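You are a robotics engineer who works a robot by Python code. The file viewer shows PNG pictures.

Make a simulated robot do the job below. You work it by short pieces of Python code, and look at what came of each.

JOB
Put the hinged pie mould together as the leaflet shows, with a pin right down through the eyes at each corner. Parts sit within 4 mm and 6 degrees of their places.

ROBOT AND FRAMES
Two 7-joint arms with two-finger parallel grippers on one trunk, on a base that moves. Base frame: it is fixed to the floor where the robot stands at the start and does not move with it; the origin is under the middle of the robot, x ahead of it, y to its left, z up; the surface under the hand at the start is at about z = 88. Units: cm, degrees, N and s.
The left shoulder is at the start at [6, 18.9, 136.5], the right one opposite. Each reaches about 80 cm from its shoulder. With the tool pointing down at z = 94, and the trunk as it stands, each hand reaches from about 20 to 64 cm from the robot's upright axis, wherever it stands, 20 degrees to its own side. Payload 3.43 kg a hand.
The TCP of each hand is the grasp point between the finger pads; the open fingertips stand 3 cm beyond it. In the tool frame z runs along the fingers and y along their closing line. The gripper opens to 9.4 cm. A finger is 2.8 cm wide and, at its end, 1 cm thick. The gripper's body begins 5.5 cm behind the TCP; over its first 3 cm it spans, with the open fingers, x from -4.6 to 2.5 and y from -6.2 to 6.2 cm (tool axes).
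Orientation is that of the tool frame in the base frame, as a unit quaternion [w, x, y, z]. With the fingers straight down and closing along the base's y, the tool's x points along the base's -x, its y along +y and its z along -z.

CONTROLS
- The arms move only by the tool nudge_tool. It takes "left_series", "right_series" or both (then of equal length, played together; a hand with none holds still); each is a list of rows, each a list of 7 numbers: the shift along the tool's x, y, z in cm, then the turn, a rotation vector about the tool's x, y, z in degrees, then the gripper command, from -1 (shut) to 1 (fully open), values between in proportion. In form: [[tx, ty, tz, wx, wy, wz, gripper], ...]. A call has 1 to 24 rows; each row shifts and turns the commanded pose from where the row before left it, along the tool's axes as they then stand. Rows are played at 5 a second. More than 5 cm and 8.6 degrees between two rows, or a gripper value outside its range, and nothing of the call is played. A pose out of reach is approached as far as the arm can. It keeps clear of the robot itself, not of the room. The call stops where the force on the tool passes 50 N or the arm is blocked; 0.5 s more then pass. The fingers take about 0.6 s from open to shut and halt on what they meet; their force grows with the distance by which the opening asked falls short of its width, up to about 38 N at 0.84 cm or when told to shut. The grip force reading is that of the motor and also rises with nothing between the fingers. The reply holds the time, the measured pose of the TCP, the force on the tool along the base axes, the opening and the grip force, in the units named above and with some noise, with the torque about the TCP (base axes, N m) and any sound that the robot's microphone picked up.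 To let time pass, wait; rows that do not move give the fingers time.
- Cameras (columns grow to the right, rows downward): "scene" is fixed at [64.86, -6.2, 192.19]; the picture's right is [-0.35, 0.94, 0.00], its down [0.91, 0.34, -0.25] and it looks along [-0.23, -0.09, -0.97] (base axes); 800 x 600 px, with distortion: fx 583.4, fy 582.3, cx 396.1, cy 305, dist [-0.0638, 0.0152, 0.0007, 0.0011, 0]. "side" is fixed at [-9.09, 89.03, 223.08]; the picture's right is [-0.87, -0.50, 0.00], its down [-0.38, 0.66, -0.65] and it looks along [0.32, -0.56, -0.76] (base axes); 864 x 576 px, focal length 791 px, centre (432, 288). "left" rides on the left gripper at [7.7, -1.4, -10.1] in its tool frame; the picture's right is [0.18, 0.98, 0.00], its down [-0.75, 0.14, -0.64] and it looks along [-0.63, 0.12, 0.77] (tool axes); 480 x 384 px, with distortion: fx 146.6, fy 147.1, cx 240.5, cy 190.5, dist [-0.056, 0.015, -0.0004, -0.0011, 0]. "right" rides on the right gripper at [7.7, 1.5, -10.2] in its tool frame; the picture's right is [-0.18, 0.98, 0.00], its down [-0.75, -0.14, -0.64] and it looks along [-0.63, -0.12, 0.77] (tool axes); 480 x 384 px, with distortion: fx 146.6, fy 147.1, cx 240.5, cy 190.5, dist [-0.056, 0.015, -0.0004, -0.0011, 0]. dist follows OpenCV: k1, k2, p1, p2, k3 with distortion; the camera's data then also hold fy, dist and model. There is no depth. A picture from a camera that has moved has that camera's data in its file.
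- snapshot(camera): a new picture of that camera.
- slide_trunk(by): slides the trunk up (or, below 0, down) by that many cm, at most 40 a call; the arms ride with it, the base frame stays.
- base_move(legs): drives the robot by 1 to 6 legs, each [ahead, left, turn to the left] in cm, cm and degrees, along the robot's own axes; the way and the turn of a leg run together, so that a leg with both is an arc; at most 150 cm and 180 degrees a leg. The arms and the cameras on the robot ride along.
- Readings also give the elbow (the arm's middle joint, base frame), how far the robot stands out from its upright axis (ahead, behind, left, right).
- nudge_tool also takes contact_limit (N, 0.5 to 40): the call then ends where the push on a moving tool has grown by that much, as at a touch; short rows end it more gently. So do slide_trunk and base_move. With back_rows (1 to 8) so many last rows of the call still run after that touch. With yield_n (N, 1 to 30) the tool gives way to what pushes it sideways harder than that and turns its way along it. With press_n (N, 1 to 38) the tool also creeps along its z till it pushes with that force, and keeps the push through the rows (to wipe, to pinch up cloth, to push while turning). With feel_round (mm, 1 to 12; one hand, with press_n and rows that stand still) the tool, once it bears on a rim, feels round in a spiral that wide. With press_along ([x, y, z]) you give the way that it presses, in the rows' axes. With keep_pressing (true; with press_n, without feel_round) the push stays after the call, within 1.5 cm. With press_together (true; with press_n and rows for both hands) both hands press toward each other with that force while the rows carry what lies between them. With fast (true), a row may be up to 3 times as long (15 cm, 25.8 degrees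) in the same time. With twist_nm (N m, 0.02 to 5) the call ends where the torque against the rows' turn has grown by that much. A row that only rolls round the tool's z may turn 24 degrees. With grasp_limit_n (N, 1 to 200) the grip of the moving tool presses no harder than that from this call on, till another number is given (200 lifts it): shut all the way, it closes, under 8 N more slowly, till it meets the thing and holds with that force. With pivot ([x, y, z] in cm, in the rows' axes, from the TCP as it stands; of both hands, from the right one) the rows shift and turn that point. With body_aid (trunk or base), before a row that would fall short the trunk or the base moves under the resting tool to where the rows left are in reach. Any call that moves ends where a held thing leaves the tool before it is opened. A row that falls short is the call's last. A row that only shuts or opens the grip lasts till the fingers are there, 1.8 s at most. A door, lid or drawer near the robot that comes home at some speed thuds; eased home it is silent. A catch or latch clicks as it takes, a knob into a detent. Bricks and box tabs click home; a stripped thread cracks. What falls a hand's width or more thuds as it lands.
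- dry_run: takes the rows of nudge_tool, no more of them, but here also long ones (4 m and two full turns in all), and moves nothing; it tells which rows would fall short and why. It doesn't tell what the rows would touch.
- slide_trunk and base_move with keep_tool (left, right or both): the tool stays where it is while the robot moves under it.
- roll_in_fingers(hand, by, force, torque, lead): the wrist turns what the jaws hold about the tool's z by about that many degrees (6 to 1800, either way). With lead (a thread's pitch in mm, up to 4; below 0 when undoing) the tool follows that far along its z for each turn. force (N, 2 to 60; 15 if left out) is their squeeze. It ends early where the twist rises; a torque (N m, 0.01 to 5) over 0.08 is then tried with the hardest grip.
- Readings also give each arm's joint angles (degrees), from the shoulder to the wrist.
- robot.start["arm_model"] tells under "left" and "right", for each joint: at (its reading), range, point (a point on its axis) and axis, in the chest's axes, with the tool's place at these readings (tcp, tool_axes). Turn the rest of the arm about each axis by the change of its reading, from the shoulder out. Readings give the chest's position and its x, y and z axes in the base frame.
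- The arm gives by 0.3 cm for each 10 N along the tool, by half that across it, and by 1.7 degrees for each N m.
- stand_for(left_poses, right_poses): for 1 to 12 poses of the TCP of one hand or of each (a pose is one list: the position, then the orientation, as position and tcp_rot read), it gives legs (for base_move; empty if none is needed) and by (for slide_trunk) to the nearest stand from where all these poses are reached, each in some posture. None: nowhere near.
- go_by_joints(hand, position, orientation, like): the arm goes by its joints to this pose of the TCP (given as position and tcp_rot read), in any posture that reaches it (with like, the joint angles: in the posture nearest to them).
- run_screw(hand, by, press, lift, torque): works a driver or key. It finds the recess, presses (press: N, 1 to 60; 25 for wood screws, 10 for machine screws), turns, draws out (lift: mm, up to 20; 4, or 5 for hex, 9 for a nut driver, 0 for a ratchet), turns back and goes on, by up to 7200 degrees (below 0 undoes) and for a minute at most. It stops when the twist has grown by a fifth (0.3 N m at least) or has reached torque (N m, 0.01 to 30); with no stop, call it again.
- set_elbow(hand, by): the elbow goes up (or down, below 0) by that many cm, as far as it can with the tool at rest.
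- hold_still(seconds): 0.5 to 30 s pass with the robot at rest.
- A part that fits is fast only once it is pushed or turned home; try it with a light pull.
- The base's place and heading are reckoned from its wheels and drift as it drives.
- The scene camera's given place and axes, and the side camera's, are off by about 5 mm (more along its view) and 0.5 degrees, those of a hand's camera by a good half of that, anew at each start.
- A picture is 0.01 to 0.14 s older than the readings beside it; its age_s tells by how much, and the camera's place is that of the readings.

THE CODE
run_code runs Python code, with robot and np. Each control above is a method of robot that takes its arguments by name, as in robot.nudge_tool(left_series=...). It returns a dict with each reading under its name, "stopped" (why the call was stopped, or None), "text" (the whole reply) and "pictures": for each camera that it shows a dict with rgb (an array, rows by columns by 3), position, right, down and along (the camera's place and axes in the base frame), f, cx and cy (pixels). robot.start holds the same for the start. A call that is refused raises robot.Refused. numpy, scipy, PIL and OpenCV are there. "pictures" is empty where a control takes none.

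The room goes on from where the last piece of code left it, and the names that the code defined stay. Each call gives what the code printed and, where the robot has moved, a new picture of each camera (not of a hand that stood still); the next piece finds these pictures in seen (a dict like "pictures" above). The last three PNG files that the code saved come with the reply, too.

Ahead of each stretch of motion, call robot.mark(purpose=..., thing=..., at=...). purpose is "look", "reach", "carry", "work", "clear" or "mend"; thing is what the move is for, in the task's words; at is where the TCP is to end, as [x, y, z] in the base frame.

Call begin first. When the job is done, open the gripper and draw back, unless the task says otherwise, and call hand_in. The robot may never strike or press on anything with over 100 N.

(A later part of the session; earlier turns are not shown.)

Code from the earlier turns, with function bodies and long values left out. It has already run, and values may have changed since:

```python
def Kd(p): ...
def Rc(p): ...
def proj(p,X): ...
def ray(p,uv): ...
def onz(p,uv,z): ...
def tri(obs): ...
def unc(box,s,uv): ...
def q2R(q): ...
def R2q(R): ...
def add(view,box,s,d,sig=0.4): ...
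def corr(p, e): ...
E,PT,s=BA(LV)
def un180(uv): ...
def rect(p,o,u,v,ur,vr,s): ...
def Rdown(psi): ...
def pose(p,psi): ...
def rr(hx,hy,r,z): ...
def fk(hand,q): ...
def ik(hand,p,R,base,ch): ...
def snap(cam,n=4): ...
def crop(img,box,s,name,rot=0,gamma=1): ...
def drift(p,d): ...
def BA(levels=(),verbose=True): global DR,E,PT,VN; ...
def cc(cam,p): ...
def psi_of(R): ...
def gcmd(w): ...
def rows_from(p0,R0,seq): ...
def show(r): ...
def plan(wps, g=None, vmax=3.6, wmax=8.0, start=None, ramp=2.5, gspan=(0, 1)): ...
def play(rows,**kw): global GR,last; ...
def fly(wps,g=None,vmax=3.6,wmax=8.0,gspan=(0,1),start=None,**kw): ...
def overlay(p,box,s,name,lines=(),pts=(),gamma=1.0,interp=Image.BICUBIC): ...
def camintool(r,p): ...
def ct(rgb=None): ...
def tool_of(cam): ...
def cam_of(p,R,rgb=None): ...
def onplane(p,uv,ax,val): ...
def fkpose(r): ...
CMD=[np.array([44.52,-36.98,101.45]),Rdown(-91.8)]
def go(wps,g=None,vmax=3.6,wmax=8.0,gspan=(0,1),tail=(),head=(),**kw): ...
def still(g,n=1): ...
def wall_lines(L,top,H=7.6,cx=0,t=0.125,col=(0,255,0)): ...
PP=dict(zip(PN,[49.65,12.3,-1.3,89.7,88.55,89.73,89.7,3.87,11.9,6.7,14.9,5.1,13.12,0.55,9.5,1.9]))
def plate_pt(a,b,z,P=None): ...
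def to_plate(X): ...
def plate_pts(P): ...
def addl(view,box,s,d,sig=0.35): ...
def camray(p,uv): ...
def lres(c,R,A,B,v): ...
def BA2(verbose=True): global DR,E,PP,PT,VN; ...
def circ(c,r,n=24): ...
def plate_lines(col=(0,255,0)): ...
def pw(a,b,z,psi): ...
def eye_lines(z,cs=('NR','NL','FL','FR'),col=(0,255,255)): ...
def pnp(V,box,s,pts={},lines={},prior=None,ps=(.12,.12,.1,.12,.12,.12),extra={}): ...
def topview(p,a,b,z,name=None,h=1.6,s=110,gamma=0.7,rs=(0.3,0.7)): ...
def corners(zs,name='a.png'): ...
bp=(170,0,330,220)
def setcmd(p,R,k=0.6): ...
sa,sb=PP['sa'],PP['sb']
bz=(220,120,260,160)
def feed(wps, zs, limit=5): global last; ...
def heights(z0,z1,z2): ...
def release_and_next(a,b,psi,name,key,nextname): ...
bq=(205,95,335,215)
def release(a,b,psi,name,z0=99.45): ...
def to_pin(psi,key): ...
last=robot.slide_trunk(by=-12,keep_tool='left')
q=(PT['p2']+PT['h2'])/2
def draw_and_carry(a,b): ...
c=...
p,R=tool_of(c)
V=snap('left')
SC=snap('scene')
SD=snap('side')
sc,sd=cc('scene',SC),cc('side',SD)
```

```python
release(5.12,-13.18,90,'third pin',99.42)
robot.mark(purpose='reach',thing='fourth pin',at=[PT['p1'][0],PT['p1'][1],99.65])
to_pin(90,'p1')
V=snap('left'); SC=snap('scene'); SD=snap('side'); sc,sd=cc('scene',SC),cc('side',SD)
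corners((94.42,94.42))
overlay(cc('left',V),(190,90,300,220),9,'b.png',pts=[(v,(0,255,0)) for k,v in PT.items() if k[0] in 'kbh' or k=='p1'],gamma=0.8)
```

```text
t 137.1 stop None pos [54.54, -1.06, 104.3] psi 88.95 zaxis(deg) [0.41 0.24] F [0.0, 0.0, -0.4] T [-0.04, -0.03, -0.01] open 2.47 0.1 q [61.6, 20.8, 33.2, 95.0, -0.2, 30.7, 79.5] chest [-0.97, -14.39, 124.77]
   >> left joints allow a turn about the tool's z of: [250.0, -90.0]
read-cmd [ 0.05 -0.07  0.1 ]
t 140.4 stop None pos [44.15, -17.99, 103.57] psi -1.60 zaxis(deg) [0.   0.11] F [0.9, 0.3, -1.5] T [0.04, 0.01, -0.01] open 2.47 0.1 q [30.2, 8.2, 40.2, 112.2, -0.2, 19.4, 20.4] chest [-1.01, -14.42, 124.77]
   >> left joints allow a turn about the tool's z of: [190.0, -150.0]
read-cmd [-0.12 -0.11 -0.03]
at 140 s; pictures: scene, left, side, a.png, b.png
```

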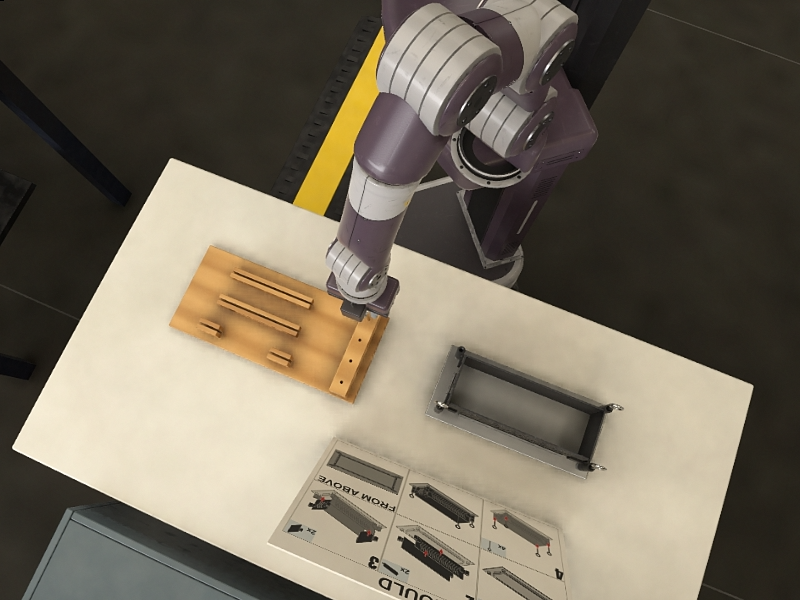

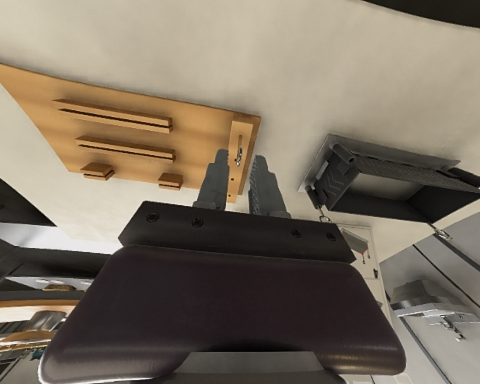

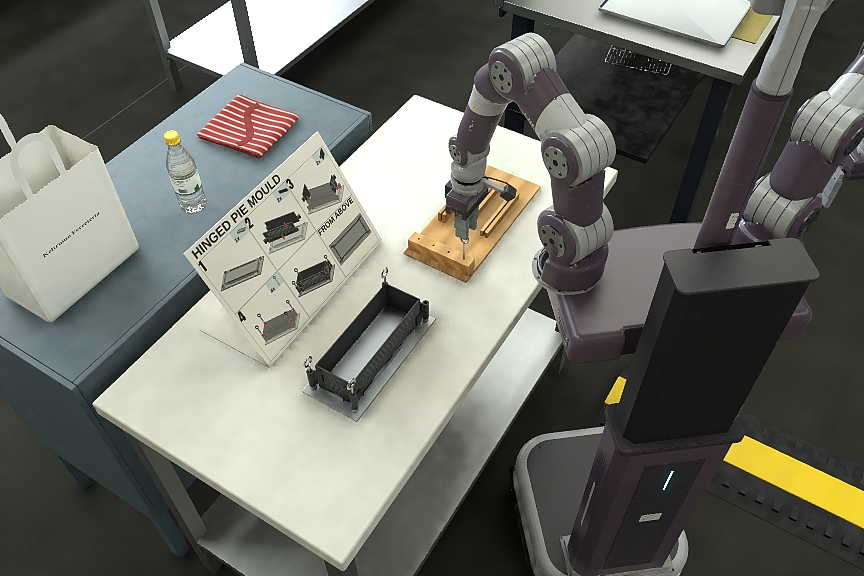

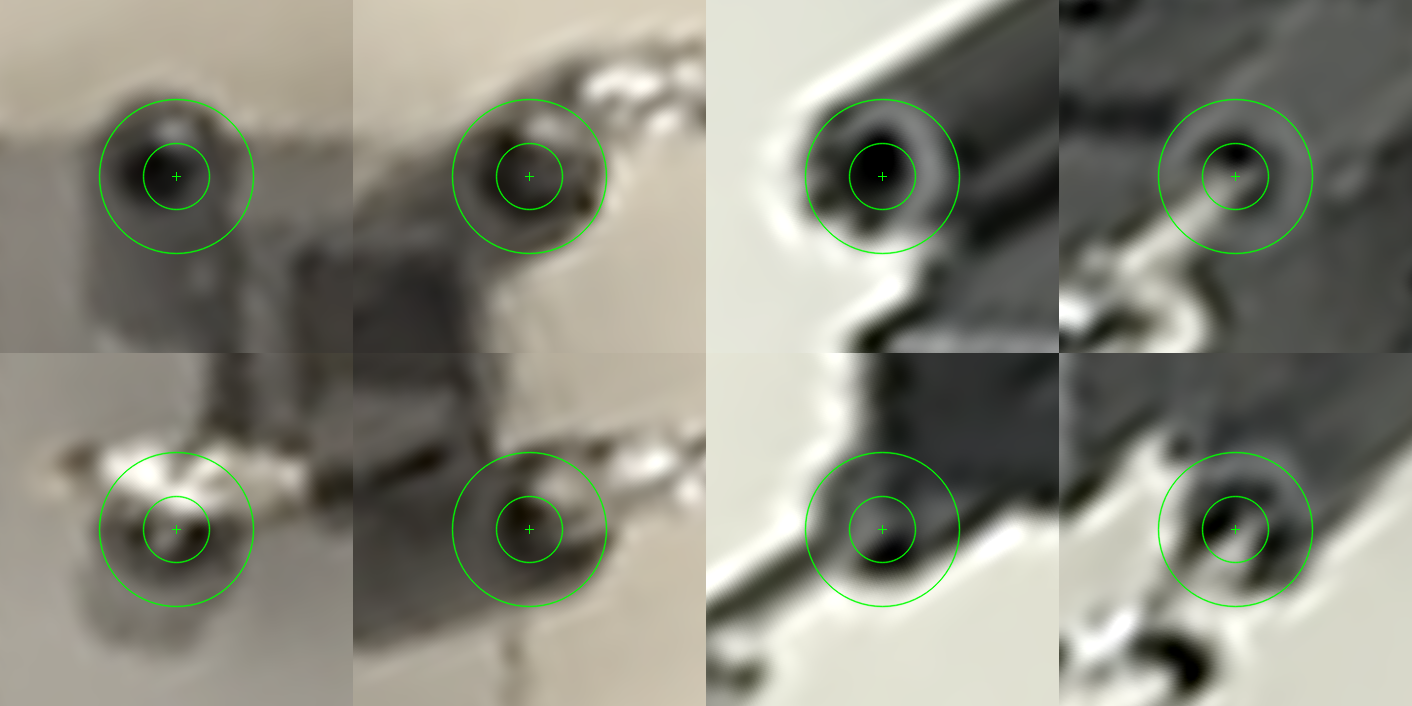

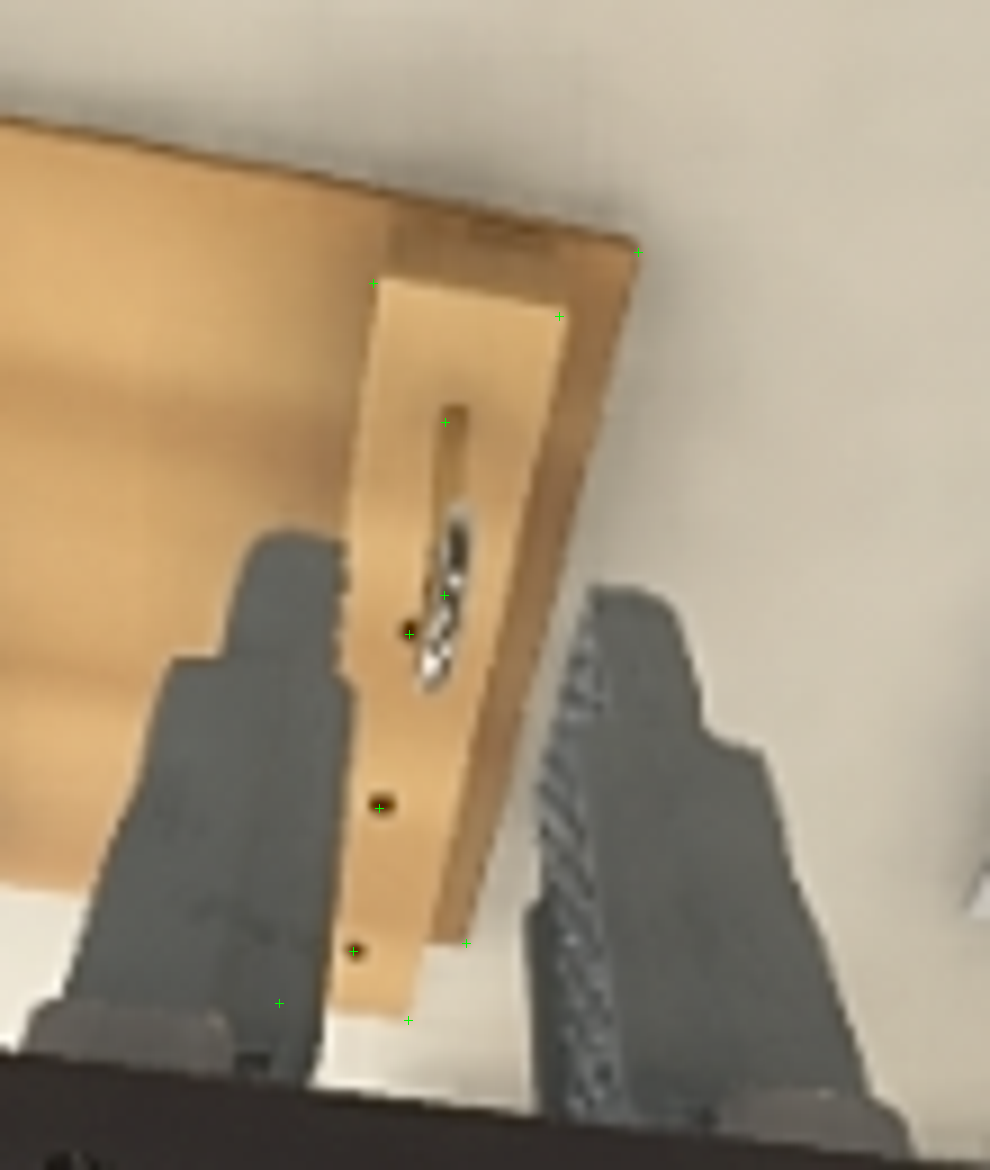

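```python
c=pnp(V,(190,90),9,dict(bNR=(378,277),bNL=(570,309),kNL=(643,246),h1=(452,417),h2=(411,631),h3=(381,804),h4=(354,950),bFL=(409,1019),kFL=(467,944),p1=(446,597)))
setcmd(*tool_of(c),0.5)
q=(PT['p1']+PT['h1'])/2
go([(q[0],q[1],99.65,-1.6)],g=gcmd(2.0),vmax=1.8,tail=still(-1))
assert last['left_grip_force']>25 and 0.25<last['left_opening']<0.6 and np.abs(last['left_ft_force']).max()<6
robot.mark(purpose='carry',thing='fourth pin to the near right corner',at=list(plate_pt(-sa,-sb,99.5)))
draw_and_carry(-sa,-sb-0.25)
V=snap('left'); SC=snap('scene'); SD=snap('side'); sc,sd=cc('scene',SC),cc('side',SD)
p,R=tool_of(cc('left',V)); print(to_plate(p),psi_of(R),np.degrees(R[:2,2]))
bq=(155,90,280,215)
overlay(cc('left',V),bq,10,'a.png',pts=[(v,(0,255,0)) for v in plate_pts(PP).values()],gamma=0.6)
overlay(cc('left',V),bz,25,'b.png',gamma=0.6)
overlay(sd,(380,255,460,335),12,'c.png',gamma=0.7)
```

```text
pnp e [-0.06  0.    0.12 -0.05  0.   -0.09] res px [-0.14  0.03 -0.69  0.29 -0.03  0.12 -0.37  0.1   0.14  0.03  0.06  0.19  0.15 -0.02  0.09 -0.02  0.17 -0.2   0.36 -0.6 ]
tool [ 44.1  -18.03 103.63] plate [ -4.93 -30.42 103.63] psi -1.51 rel -0.37 tilt [ 0.08 -0.01]
t 142.0 stop None pos [44.36, -17.98, 99.64] psi -1.60 zaxis(deg) [-0.11  0.23] F [-0.2, 0.2, -0.2] T [-0.01, -0.02, -0.01] open 0.36 37.8 q [30.6, 14.4, 43.6, 108.7, -0.6, 13.5, 20.4] chest [-0.99, -14.45, 124.77]
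   >> left joints allow a turn about the tool's z of: [190.0, -150.0]
read-cmd [ 0.06  0.01 -0.01]
t 146.7 stop None pos [44.42, -0.95, 107.64] psi 88.95 zaxis(deg) [0. 0.] F [0.2, -0.2, 0.1] T [-0.02, 0.0, -0.01] open 0.36 37.9 q [65.4, 1.6, 36.5, 116.6, 0.1, 25.3, 75.3] chest [-1.02, -14.39, 124.77]
   >> left joints allow a turn about the tool's z of: [240.0, -90.0]
read-cmd [0.17 0.05 0.04]
[ -5.11 -13.31 107.61] 88.83726383698577 [-0.02 -0.08]
at 147 s; pictures: scene, left, side, a.png, b.png, c.png
```

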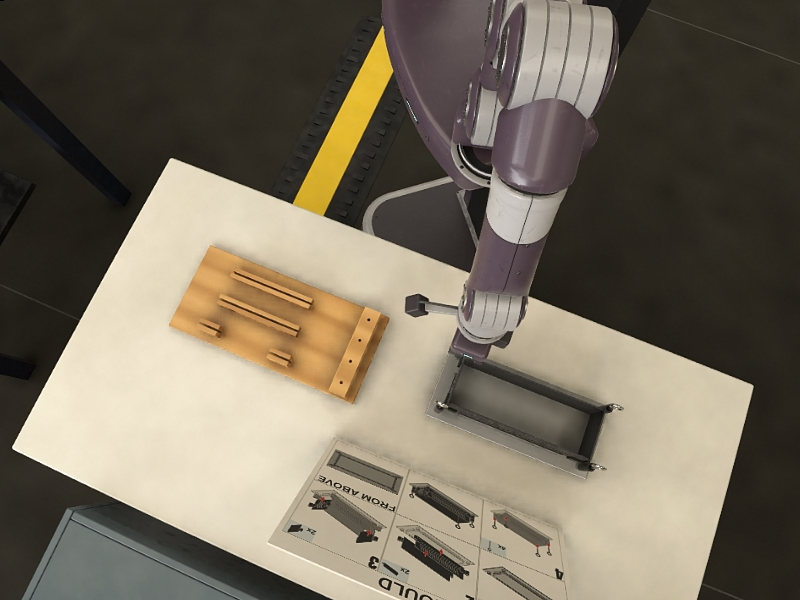

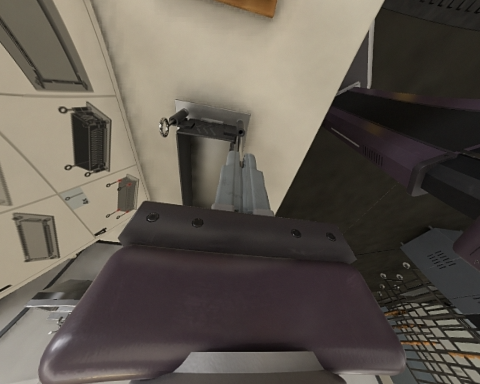

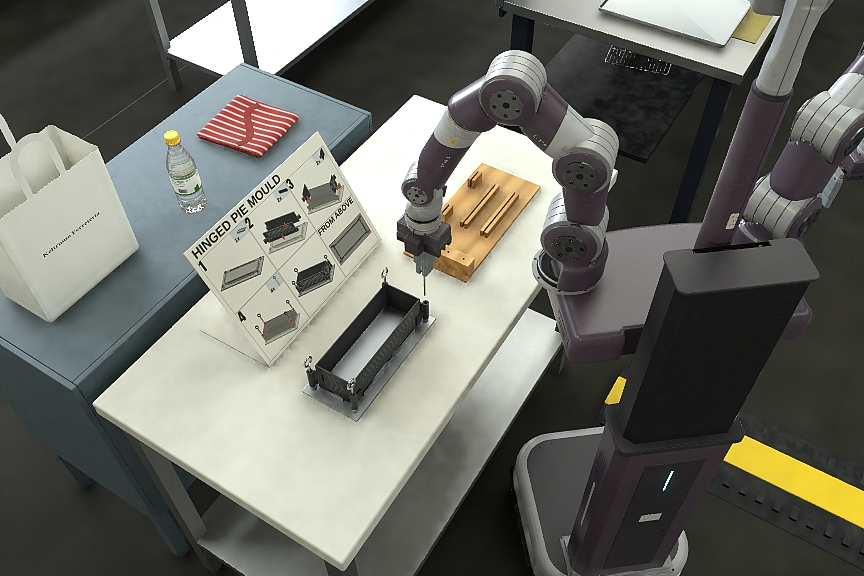

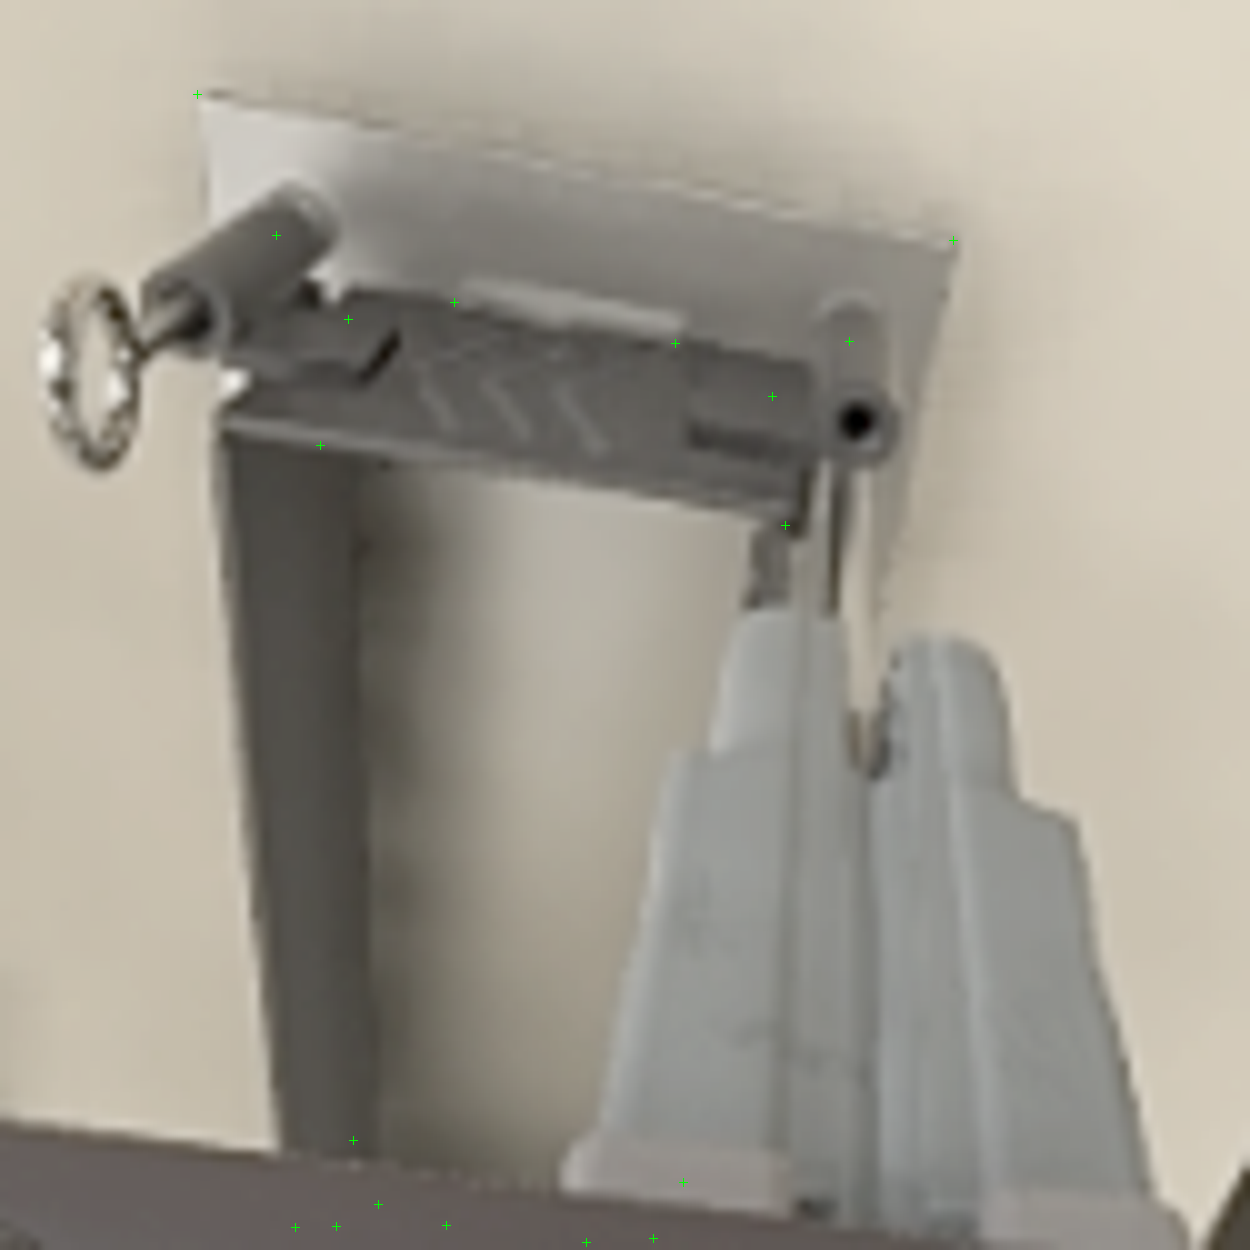

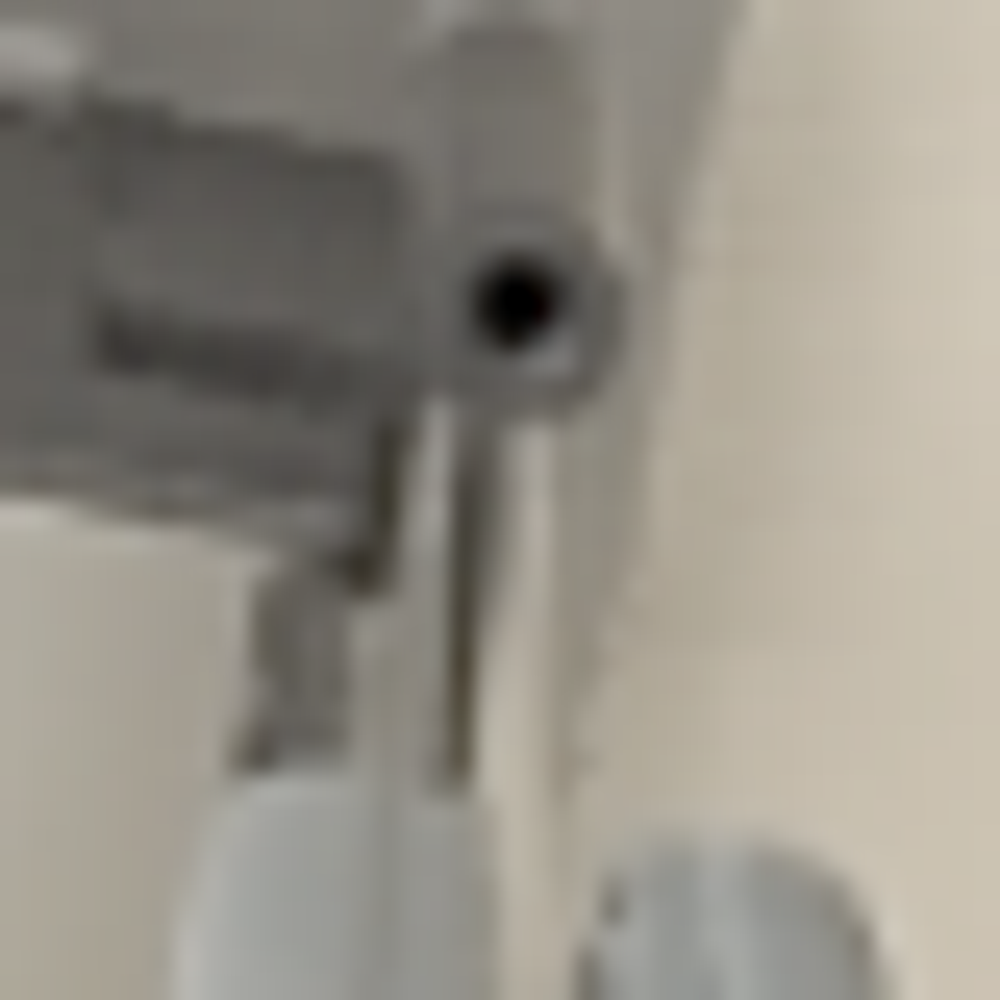

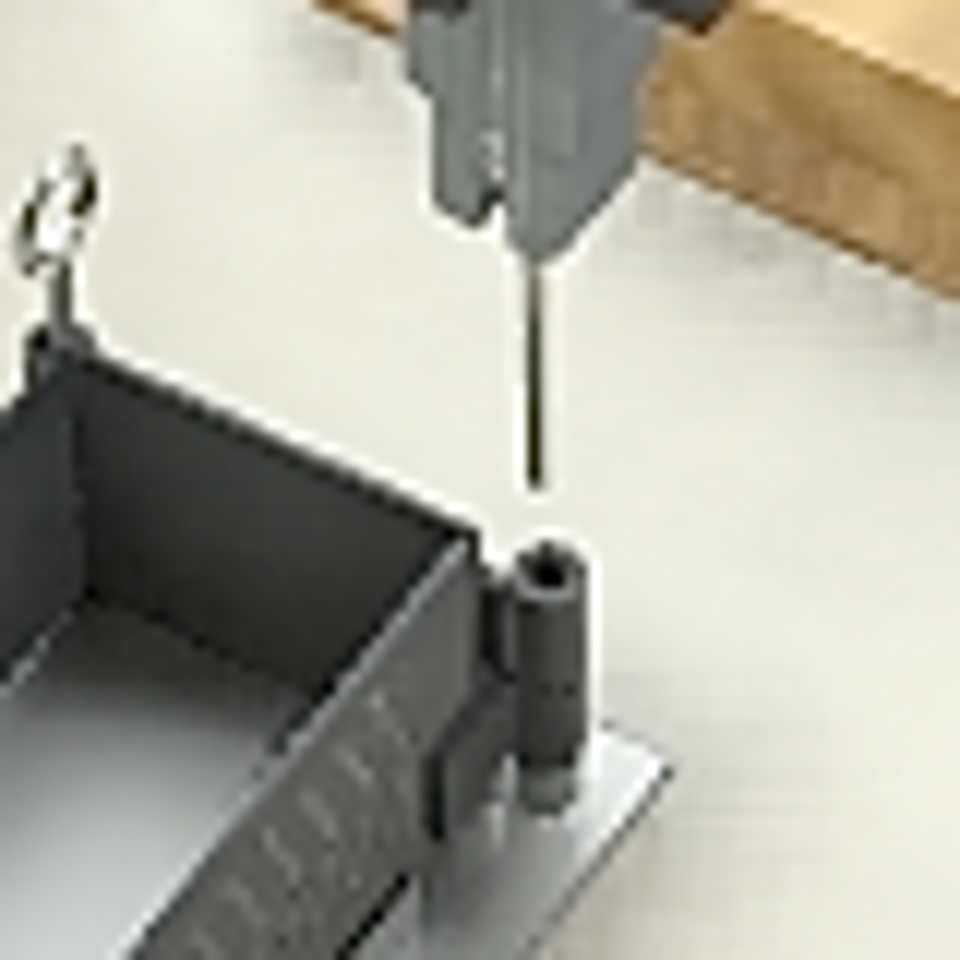

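```python
c=pnp(V,bq,10,dict(cFR=(198,96),cNR=(958,245)),dict(cNR_cFR=[(400,134),(800,212)],cNR_cNL=[(937,330),(912,450)],rFR_rFL=[(357,520),(379,1100)]))
p,R=tool_of(c)
for n,a,b in [('uNR',unc(bz,25,(520,306)),(547,572)),('tip',unc(bz,25,(495,445)),(534,484))]:
    X,e=tri([(c,a),(sd,unc((380,255),12,b))]); print(n,to_plate(X),e,'in tool',R.T@(X-p)); PT[n]=X
tp=to_plate(p); off=to_plate(PT['tip'])-tp; print('offset',off,onplane(ct(),unc(bz,25,(495,445)),2,11.1))
assert np.abs(off[:2]).max()<0.3
setcmd(p,R,0.5)
w=lambda z,a,b:(z,a-off[0],b-off[1])
feed([(tp[2],tp[0],tp[1]),w(106.7,-5.16,-13.22),w(105.2,-5.16,-13.22),w(103.6,-5.16,-13.19),w(99,-5.14,-13.14)],heights(tp[2],100.2,99.15))
V=snap('left'); SC=snap('scene'); SD=snap('side'); sc,sd=cc('scene',SC),cc('side',SD)
overlay(cc('left',V),(100,80,290,215),7,'a.png',plate_lines(),gamma=0.6)
overlay(sd,(365,255,465,345),11,'c.png',gamma=0.7)
```

```text
pnp e [-0.04 -0.05 -0.01  0.01 -0.03  0.01] res px [ 0.25  0.13 -0.21 -0.21  0.01 -0.07  0.09  0.12 -0.12 -0.31]
tool [ 44.31  -0.95 107.59] plate [ -5.06 -13.34 107.59] psi 88.81 rel 89.95 tilt [-0.   -0.08]
uNR [ -5.17 -13.3   94.35] [array([-0.2,  0.1]), array([0.1, 0. ])] in tool [-0.06  0.11 13.24]
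tip [ -5.01 -13.24  96.71] [array([-0.4,  0.1]), array([0.3, 0. ])] in tool [-0.11 -0.06 10.89]
offset [  0.06   0.1  -10.89] [-0.16  0.01 11.1 ]
t 151.9 stop None pos [44.47, -0.91, 99.41] psi 88.70 zaxis(deg) [-0.16  0.  ] F [-1.2, -0.7, 4.6] T [-0.06, 0.16, 0.01] open 0.36 38.0 q [65.6, 13.5, 44.4, 110.6, 0.0, 11.7, 75.2] chest [-1.05, -14.42, 124.78]
   >> left joints allow a turn about the tool's z of: [250.0, -90.0]
plate pos [ -4.9  -13.3   99.41]
at 152 s; pictures: scene, left, side, a.png, c.png
```

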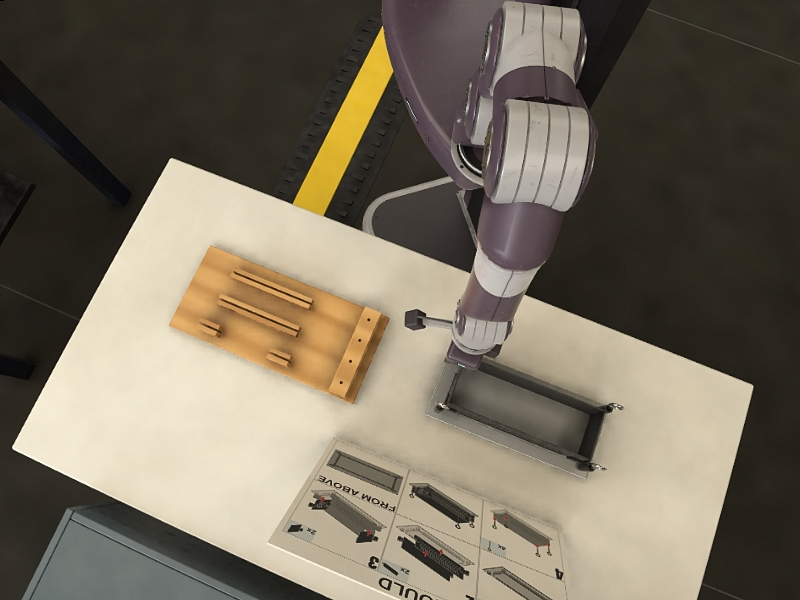

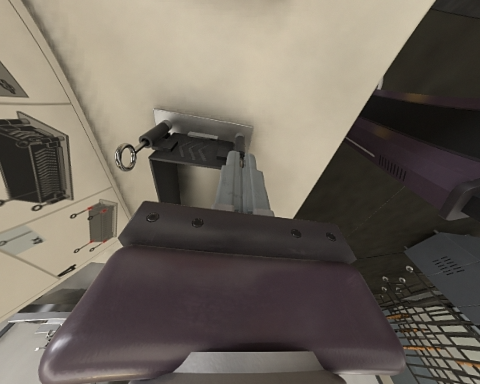

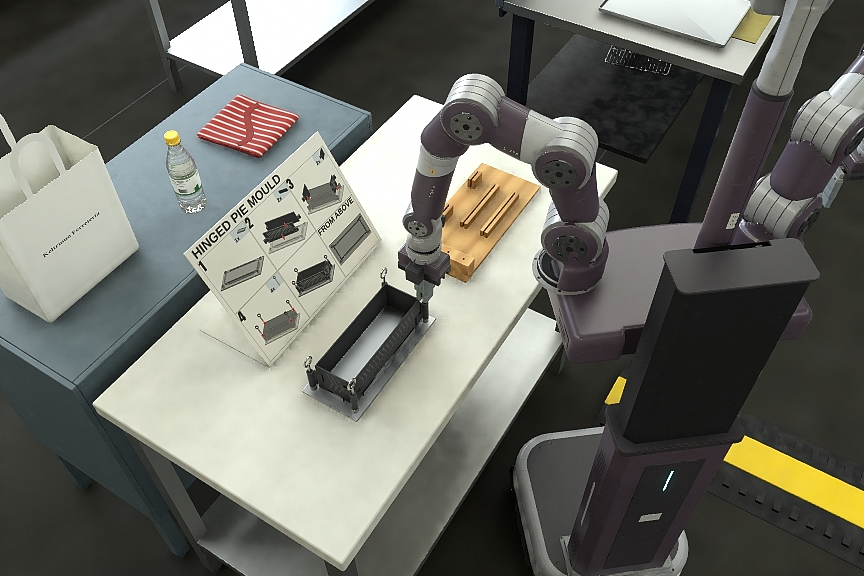

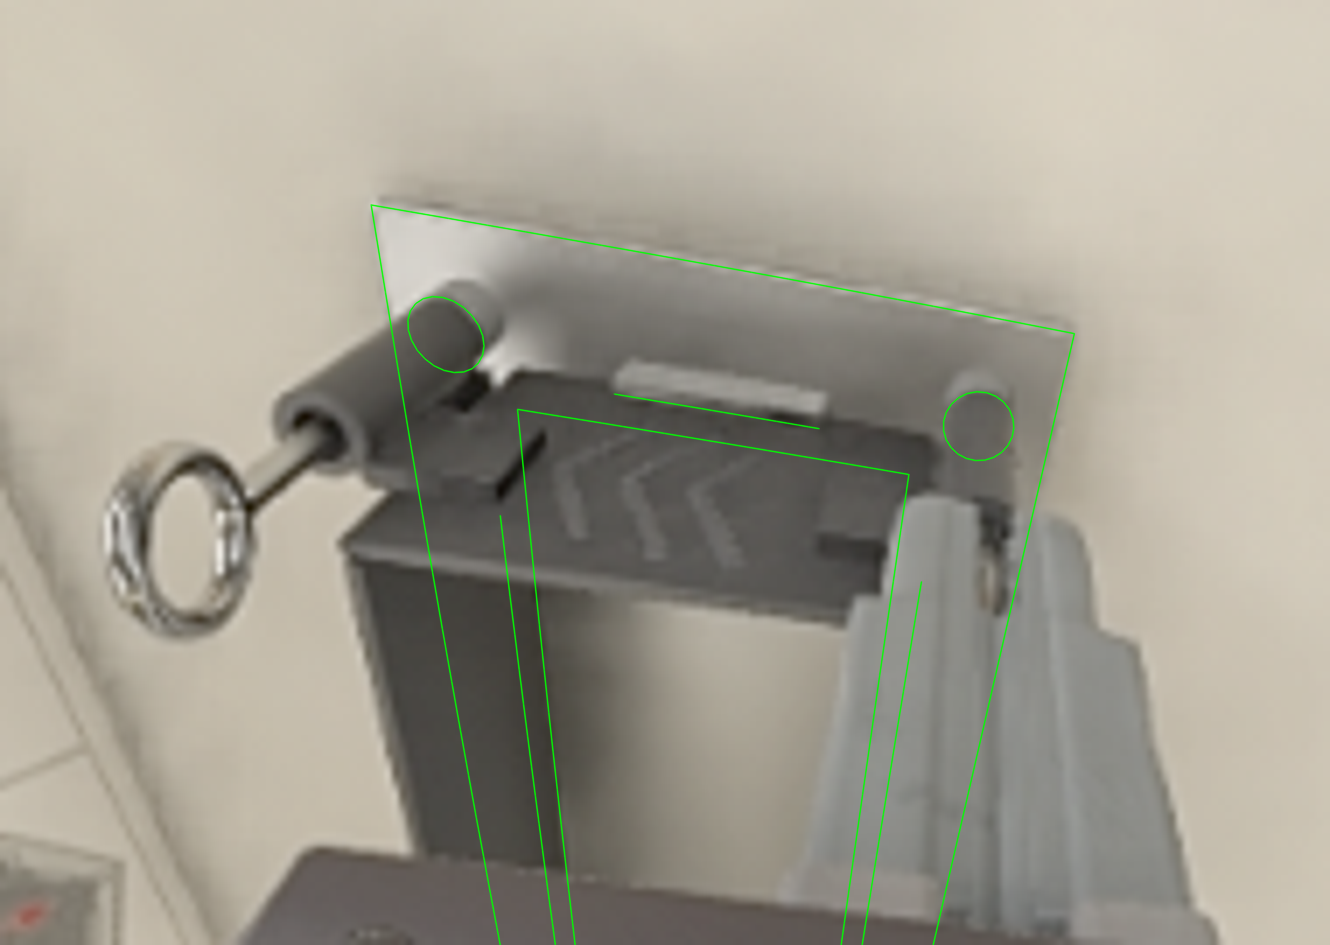

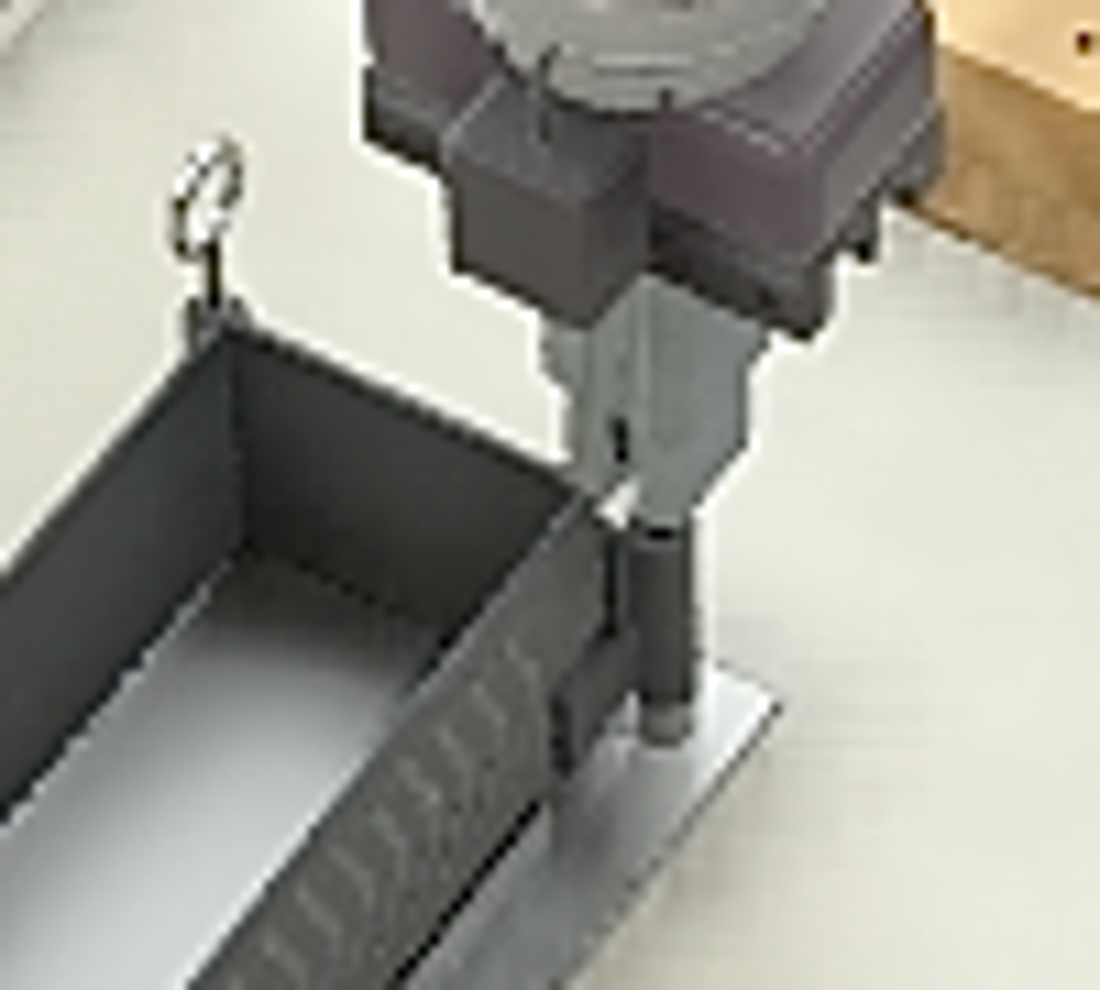

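```python
robot.mark(purpose='clear',thing='finished pie mould',at=[43,-15,113])
setcmd(plate_pt(-5.1,-13.25,99.25),q2R(last['left_tcp_rot']),0.3)
go([pw(-5.1,-13.25,102,90),pw(-5.1,-13.25,105.5,90),(44,-5,111,88.8),(43,-15,113,88.8)],g=1.0,vmax=3.0,head=[[0,0,0,0,0,0,gcmd(1.2)],[0,0,0,0,0,0,gcmd(2.2)]],gspan=(-0.3,0.9))
V=snap('left'); SC=snap('scene',8); SD=snap('side',8); sc,sd=cc('scene',SC),cc('side',SD)
rim=[([plate_pt(i*4.16,j*12.19,95.97) for i,j in [(1,1),(1,-1),(-1,-1),(-1,1),(1,1)]],(0,255,0))]
rings=[(plate_pt(i*sa,j*sb,97.95),(255,0,0)) for i in(-1,1) for j in(-1,1)]
overlay(sc,(415,325,640,490),6,'a.png',rim+plate_lines()[1:2],rings,gamma=0.8)
overlay(sd,(290,255,450,430),7,'b.png',rim+plate_lines()[1:2],rings,gamma=0.8)
```

```text
t 156.0 stop None pos [42.99, -14.91, 112.96] psi 88.87 zaxis(deg) [0.08 0.24] F [-0.5, 0.4, 0.4] T [0.0, 0.01, 0.0] open 9.37 0.0 q [35.3, -5.8, 30.7, 119.9, -0.2, 35.2, 105.7] chest [-1.03, -14.45, 124.77]
   >> left joints allow a turn about the tool's z of: [270.0, -60.0]
read-cmd [-0.01  0.09 -0.04]
at 156 s; pictures: scene, left, side, a.png, b.png
```

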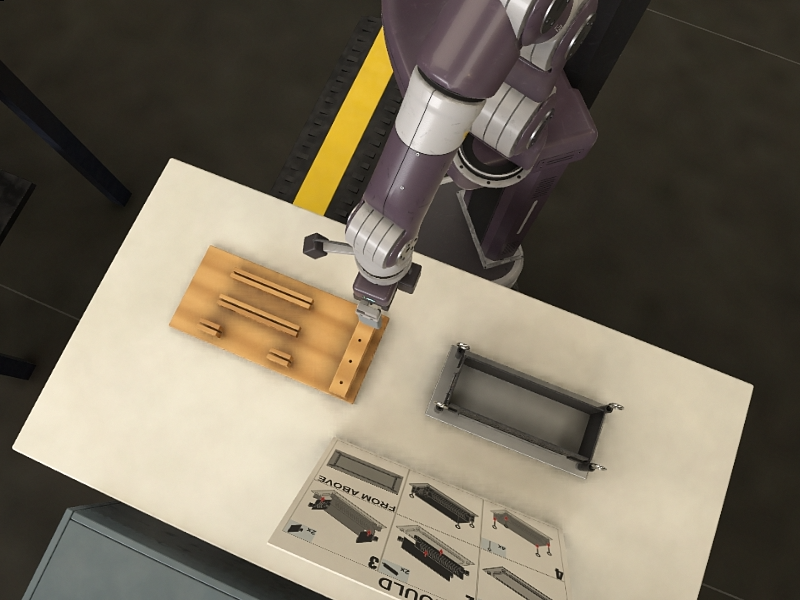

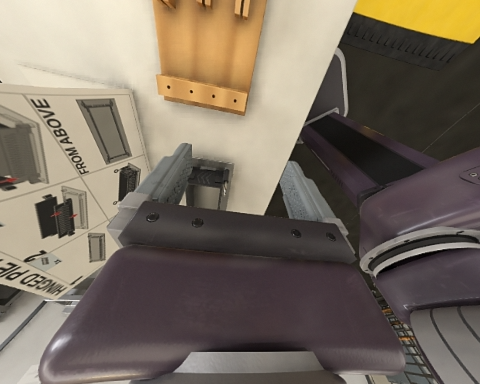

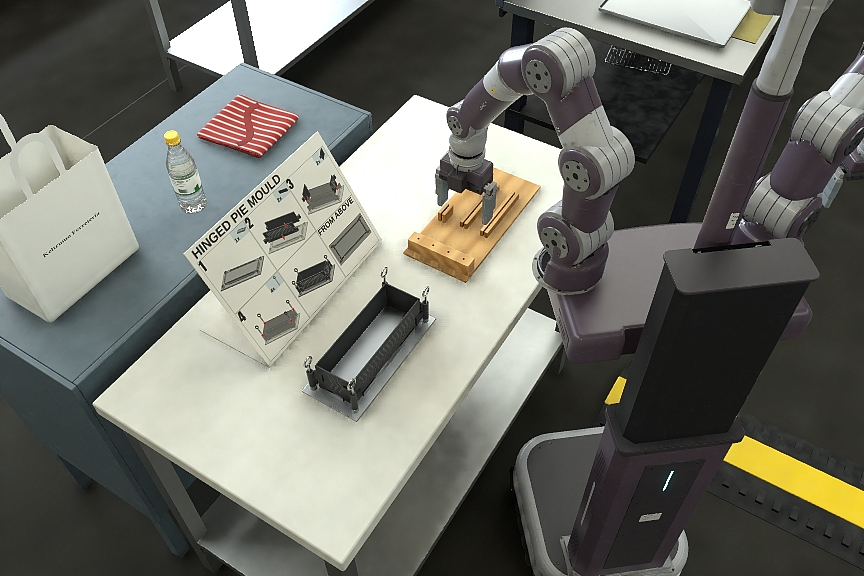

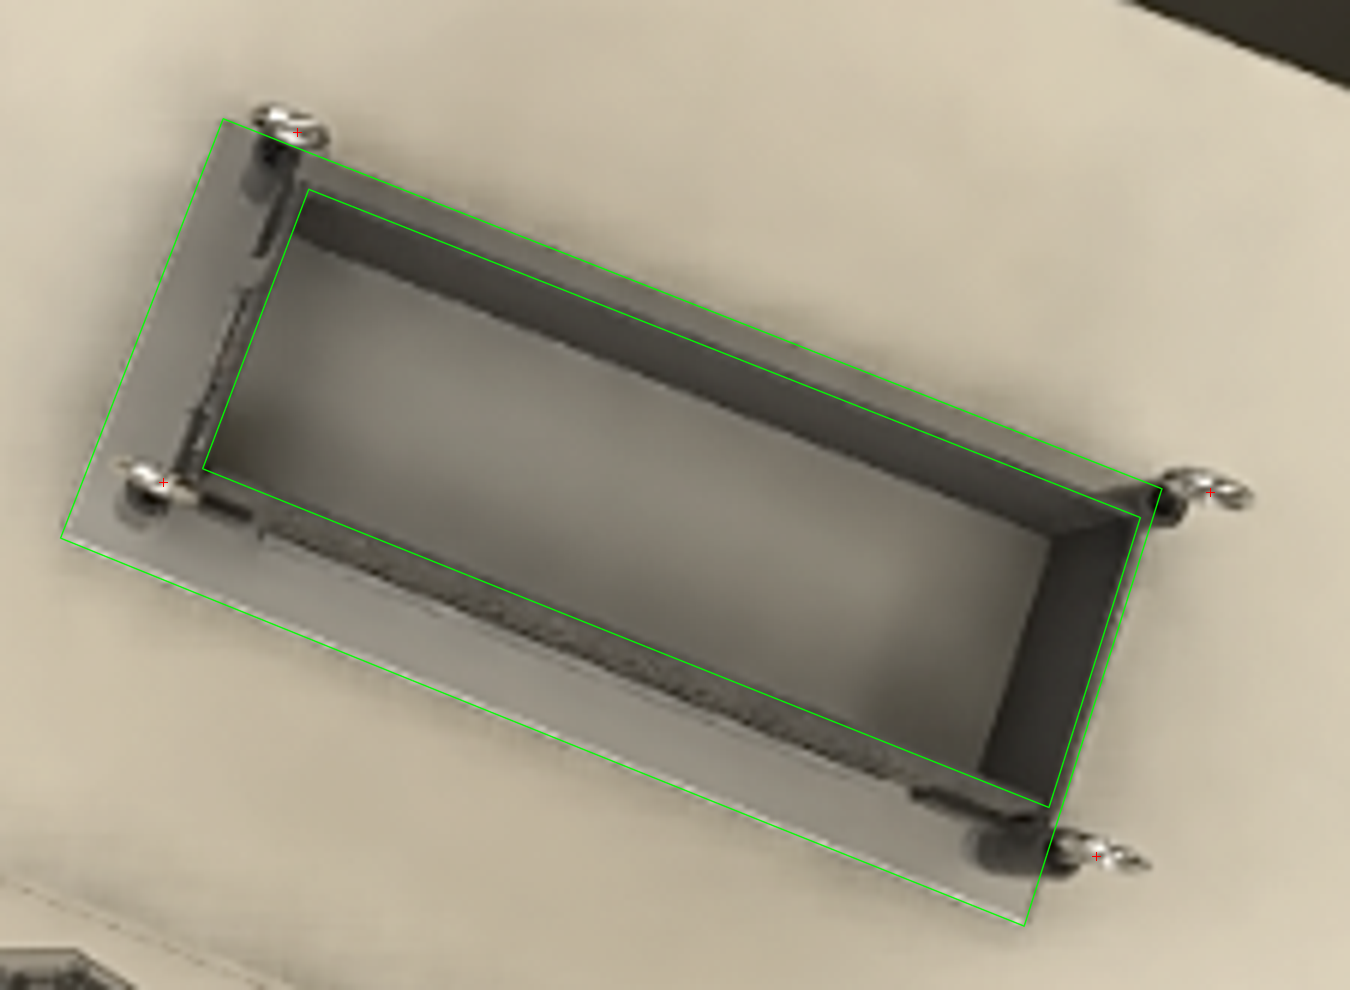

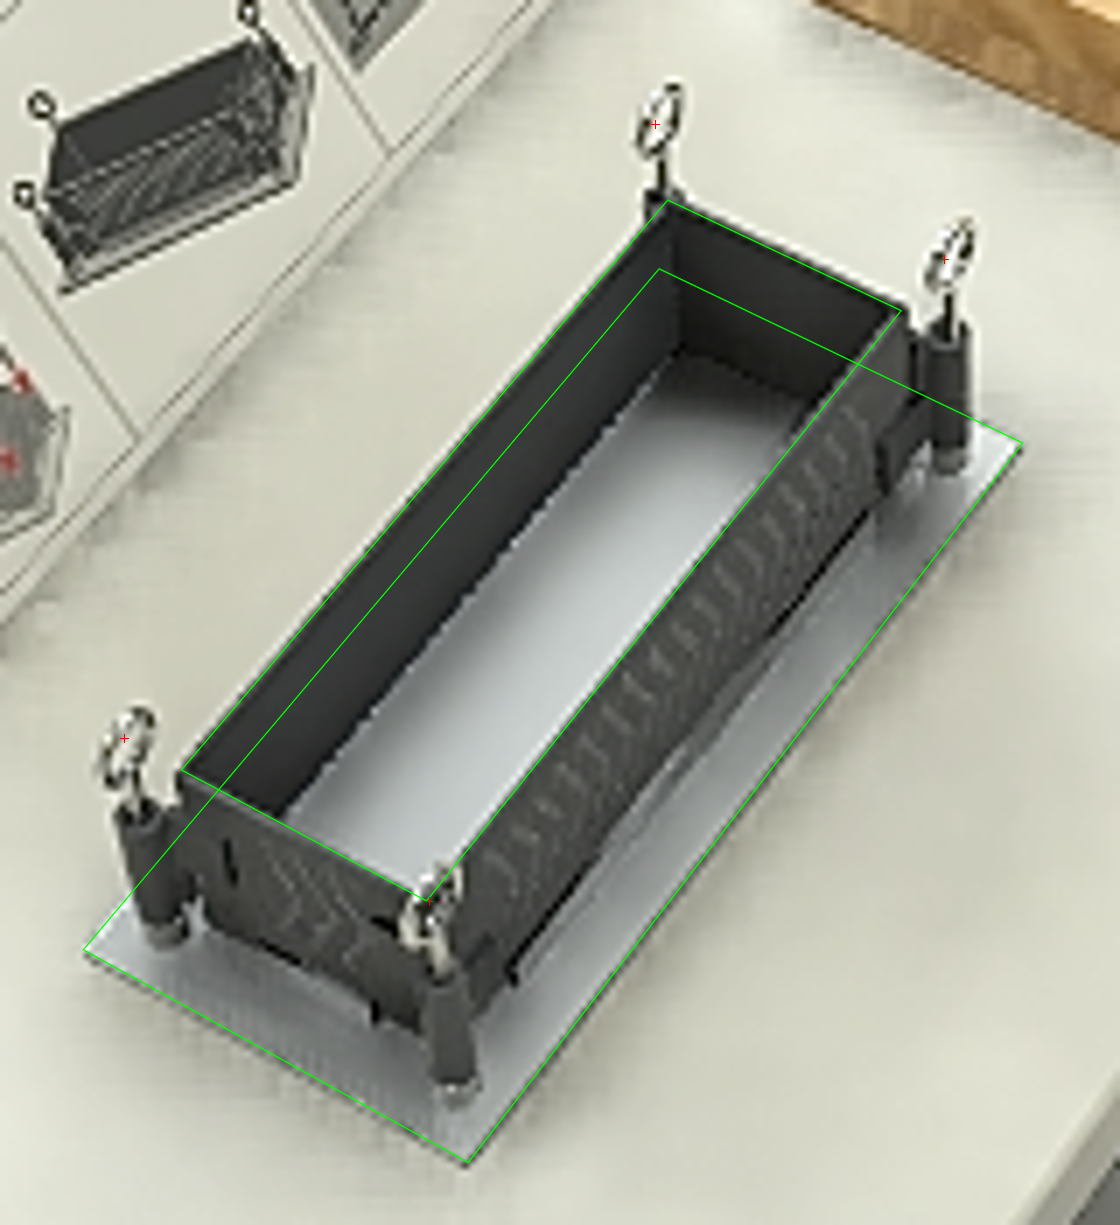

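```python
for n,a,b,(i,j) in [('NR',(291,128),(950,254),(-1,-1)),('FR',(158,479),(659,121),(1,-1)),('NL',(1210,487),(433,905),(-1,1)),('FL',(1104,853),(127,747),(1,1))]:
    X,e=tri([(sc,unc((415,325),6,a)),(sd,unc((290,255),7,b))]); d=to_plate(X)-[i*sa,j*sb,0]
    print(n,'ring offset cm',d[:2],'height',round(d[2],2),'tilt deg',round(np.degrees(np.hypot(*d[:2])/9.6),1),e)
```

```text
NR ring offset cm [-0.05 -0.2 ] height 98.01 tilt deg 1.2 [array([-0. , -0.1]), array([-0.1,  0. ])]
FR ring offset cm [-0.03 -0.15] height 97.94 tilt deg 0.9 [array([-0., -0.]), array([-0.,  0.])]
NL ring offset cm [-0.14  0.  ] height 97.86 tilt deg 0.8 [array([0., 0.]), array([ 0., -0.])]
FL ring offset cm [-0.18  0.17] height 97.86 tilt deg 1.5 [array([-0.1, -0.2]), array([-0.2,  0. ])]
at 156 s; pictures: none, as the robot has not moved
```

Request:
hand_in()

```text
Handed in.
```

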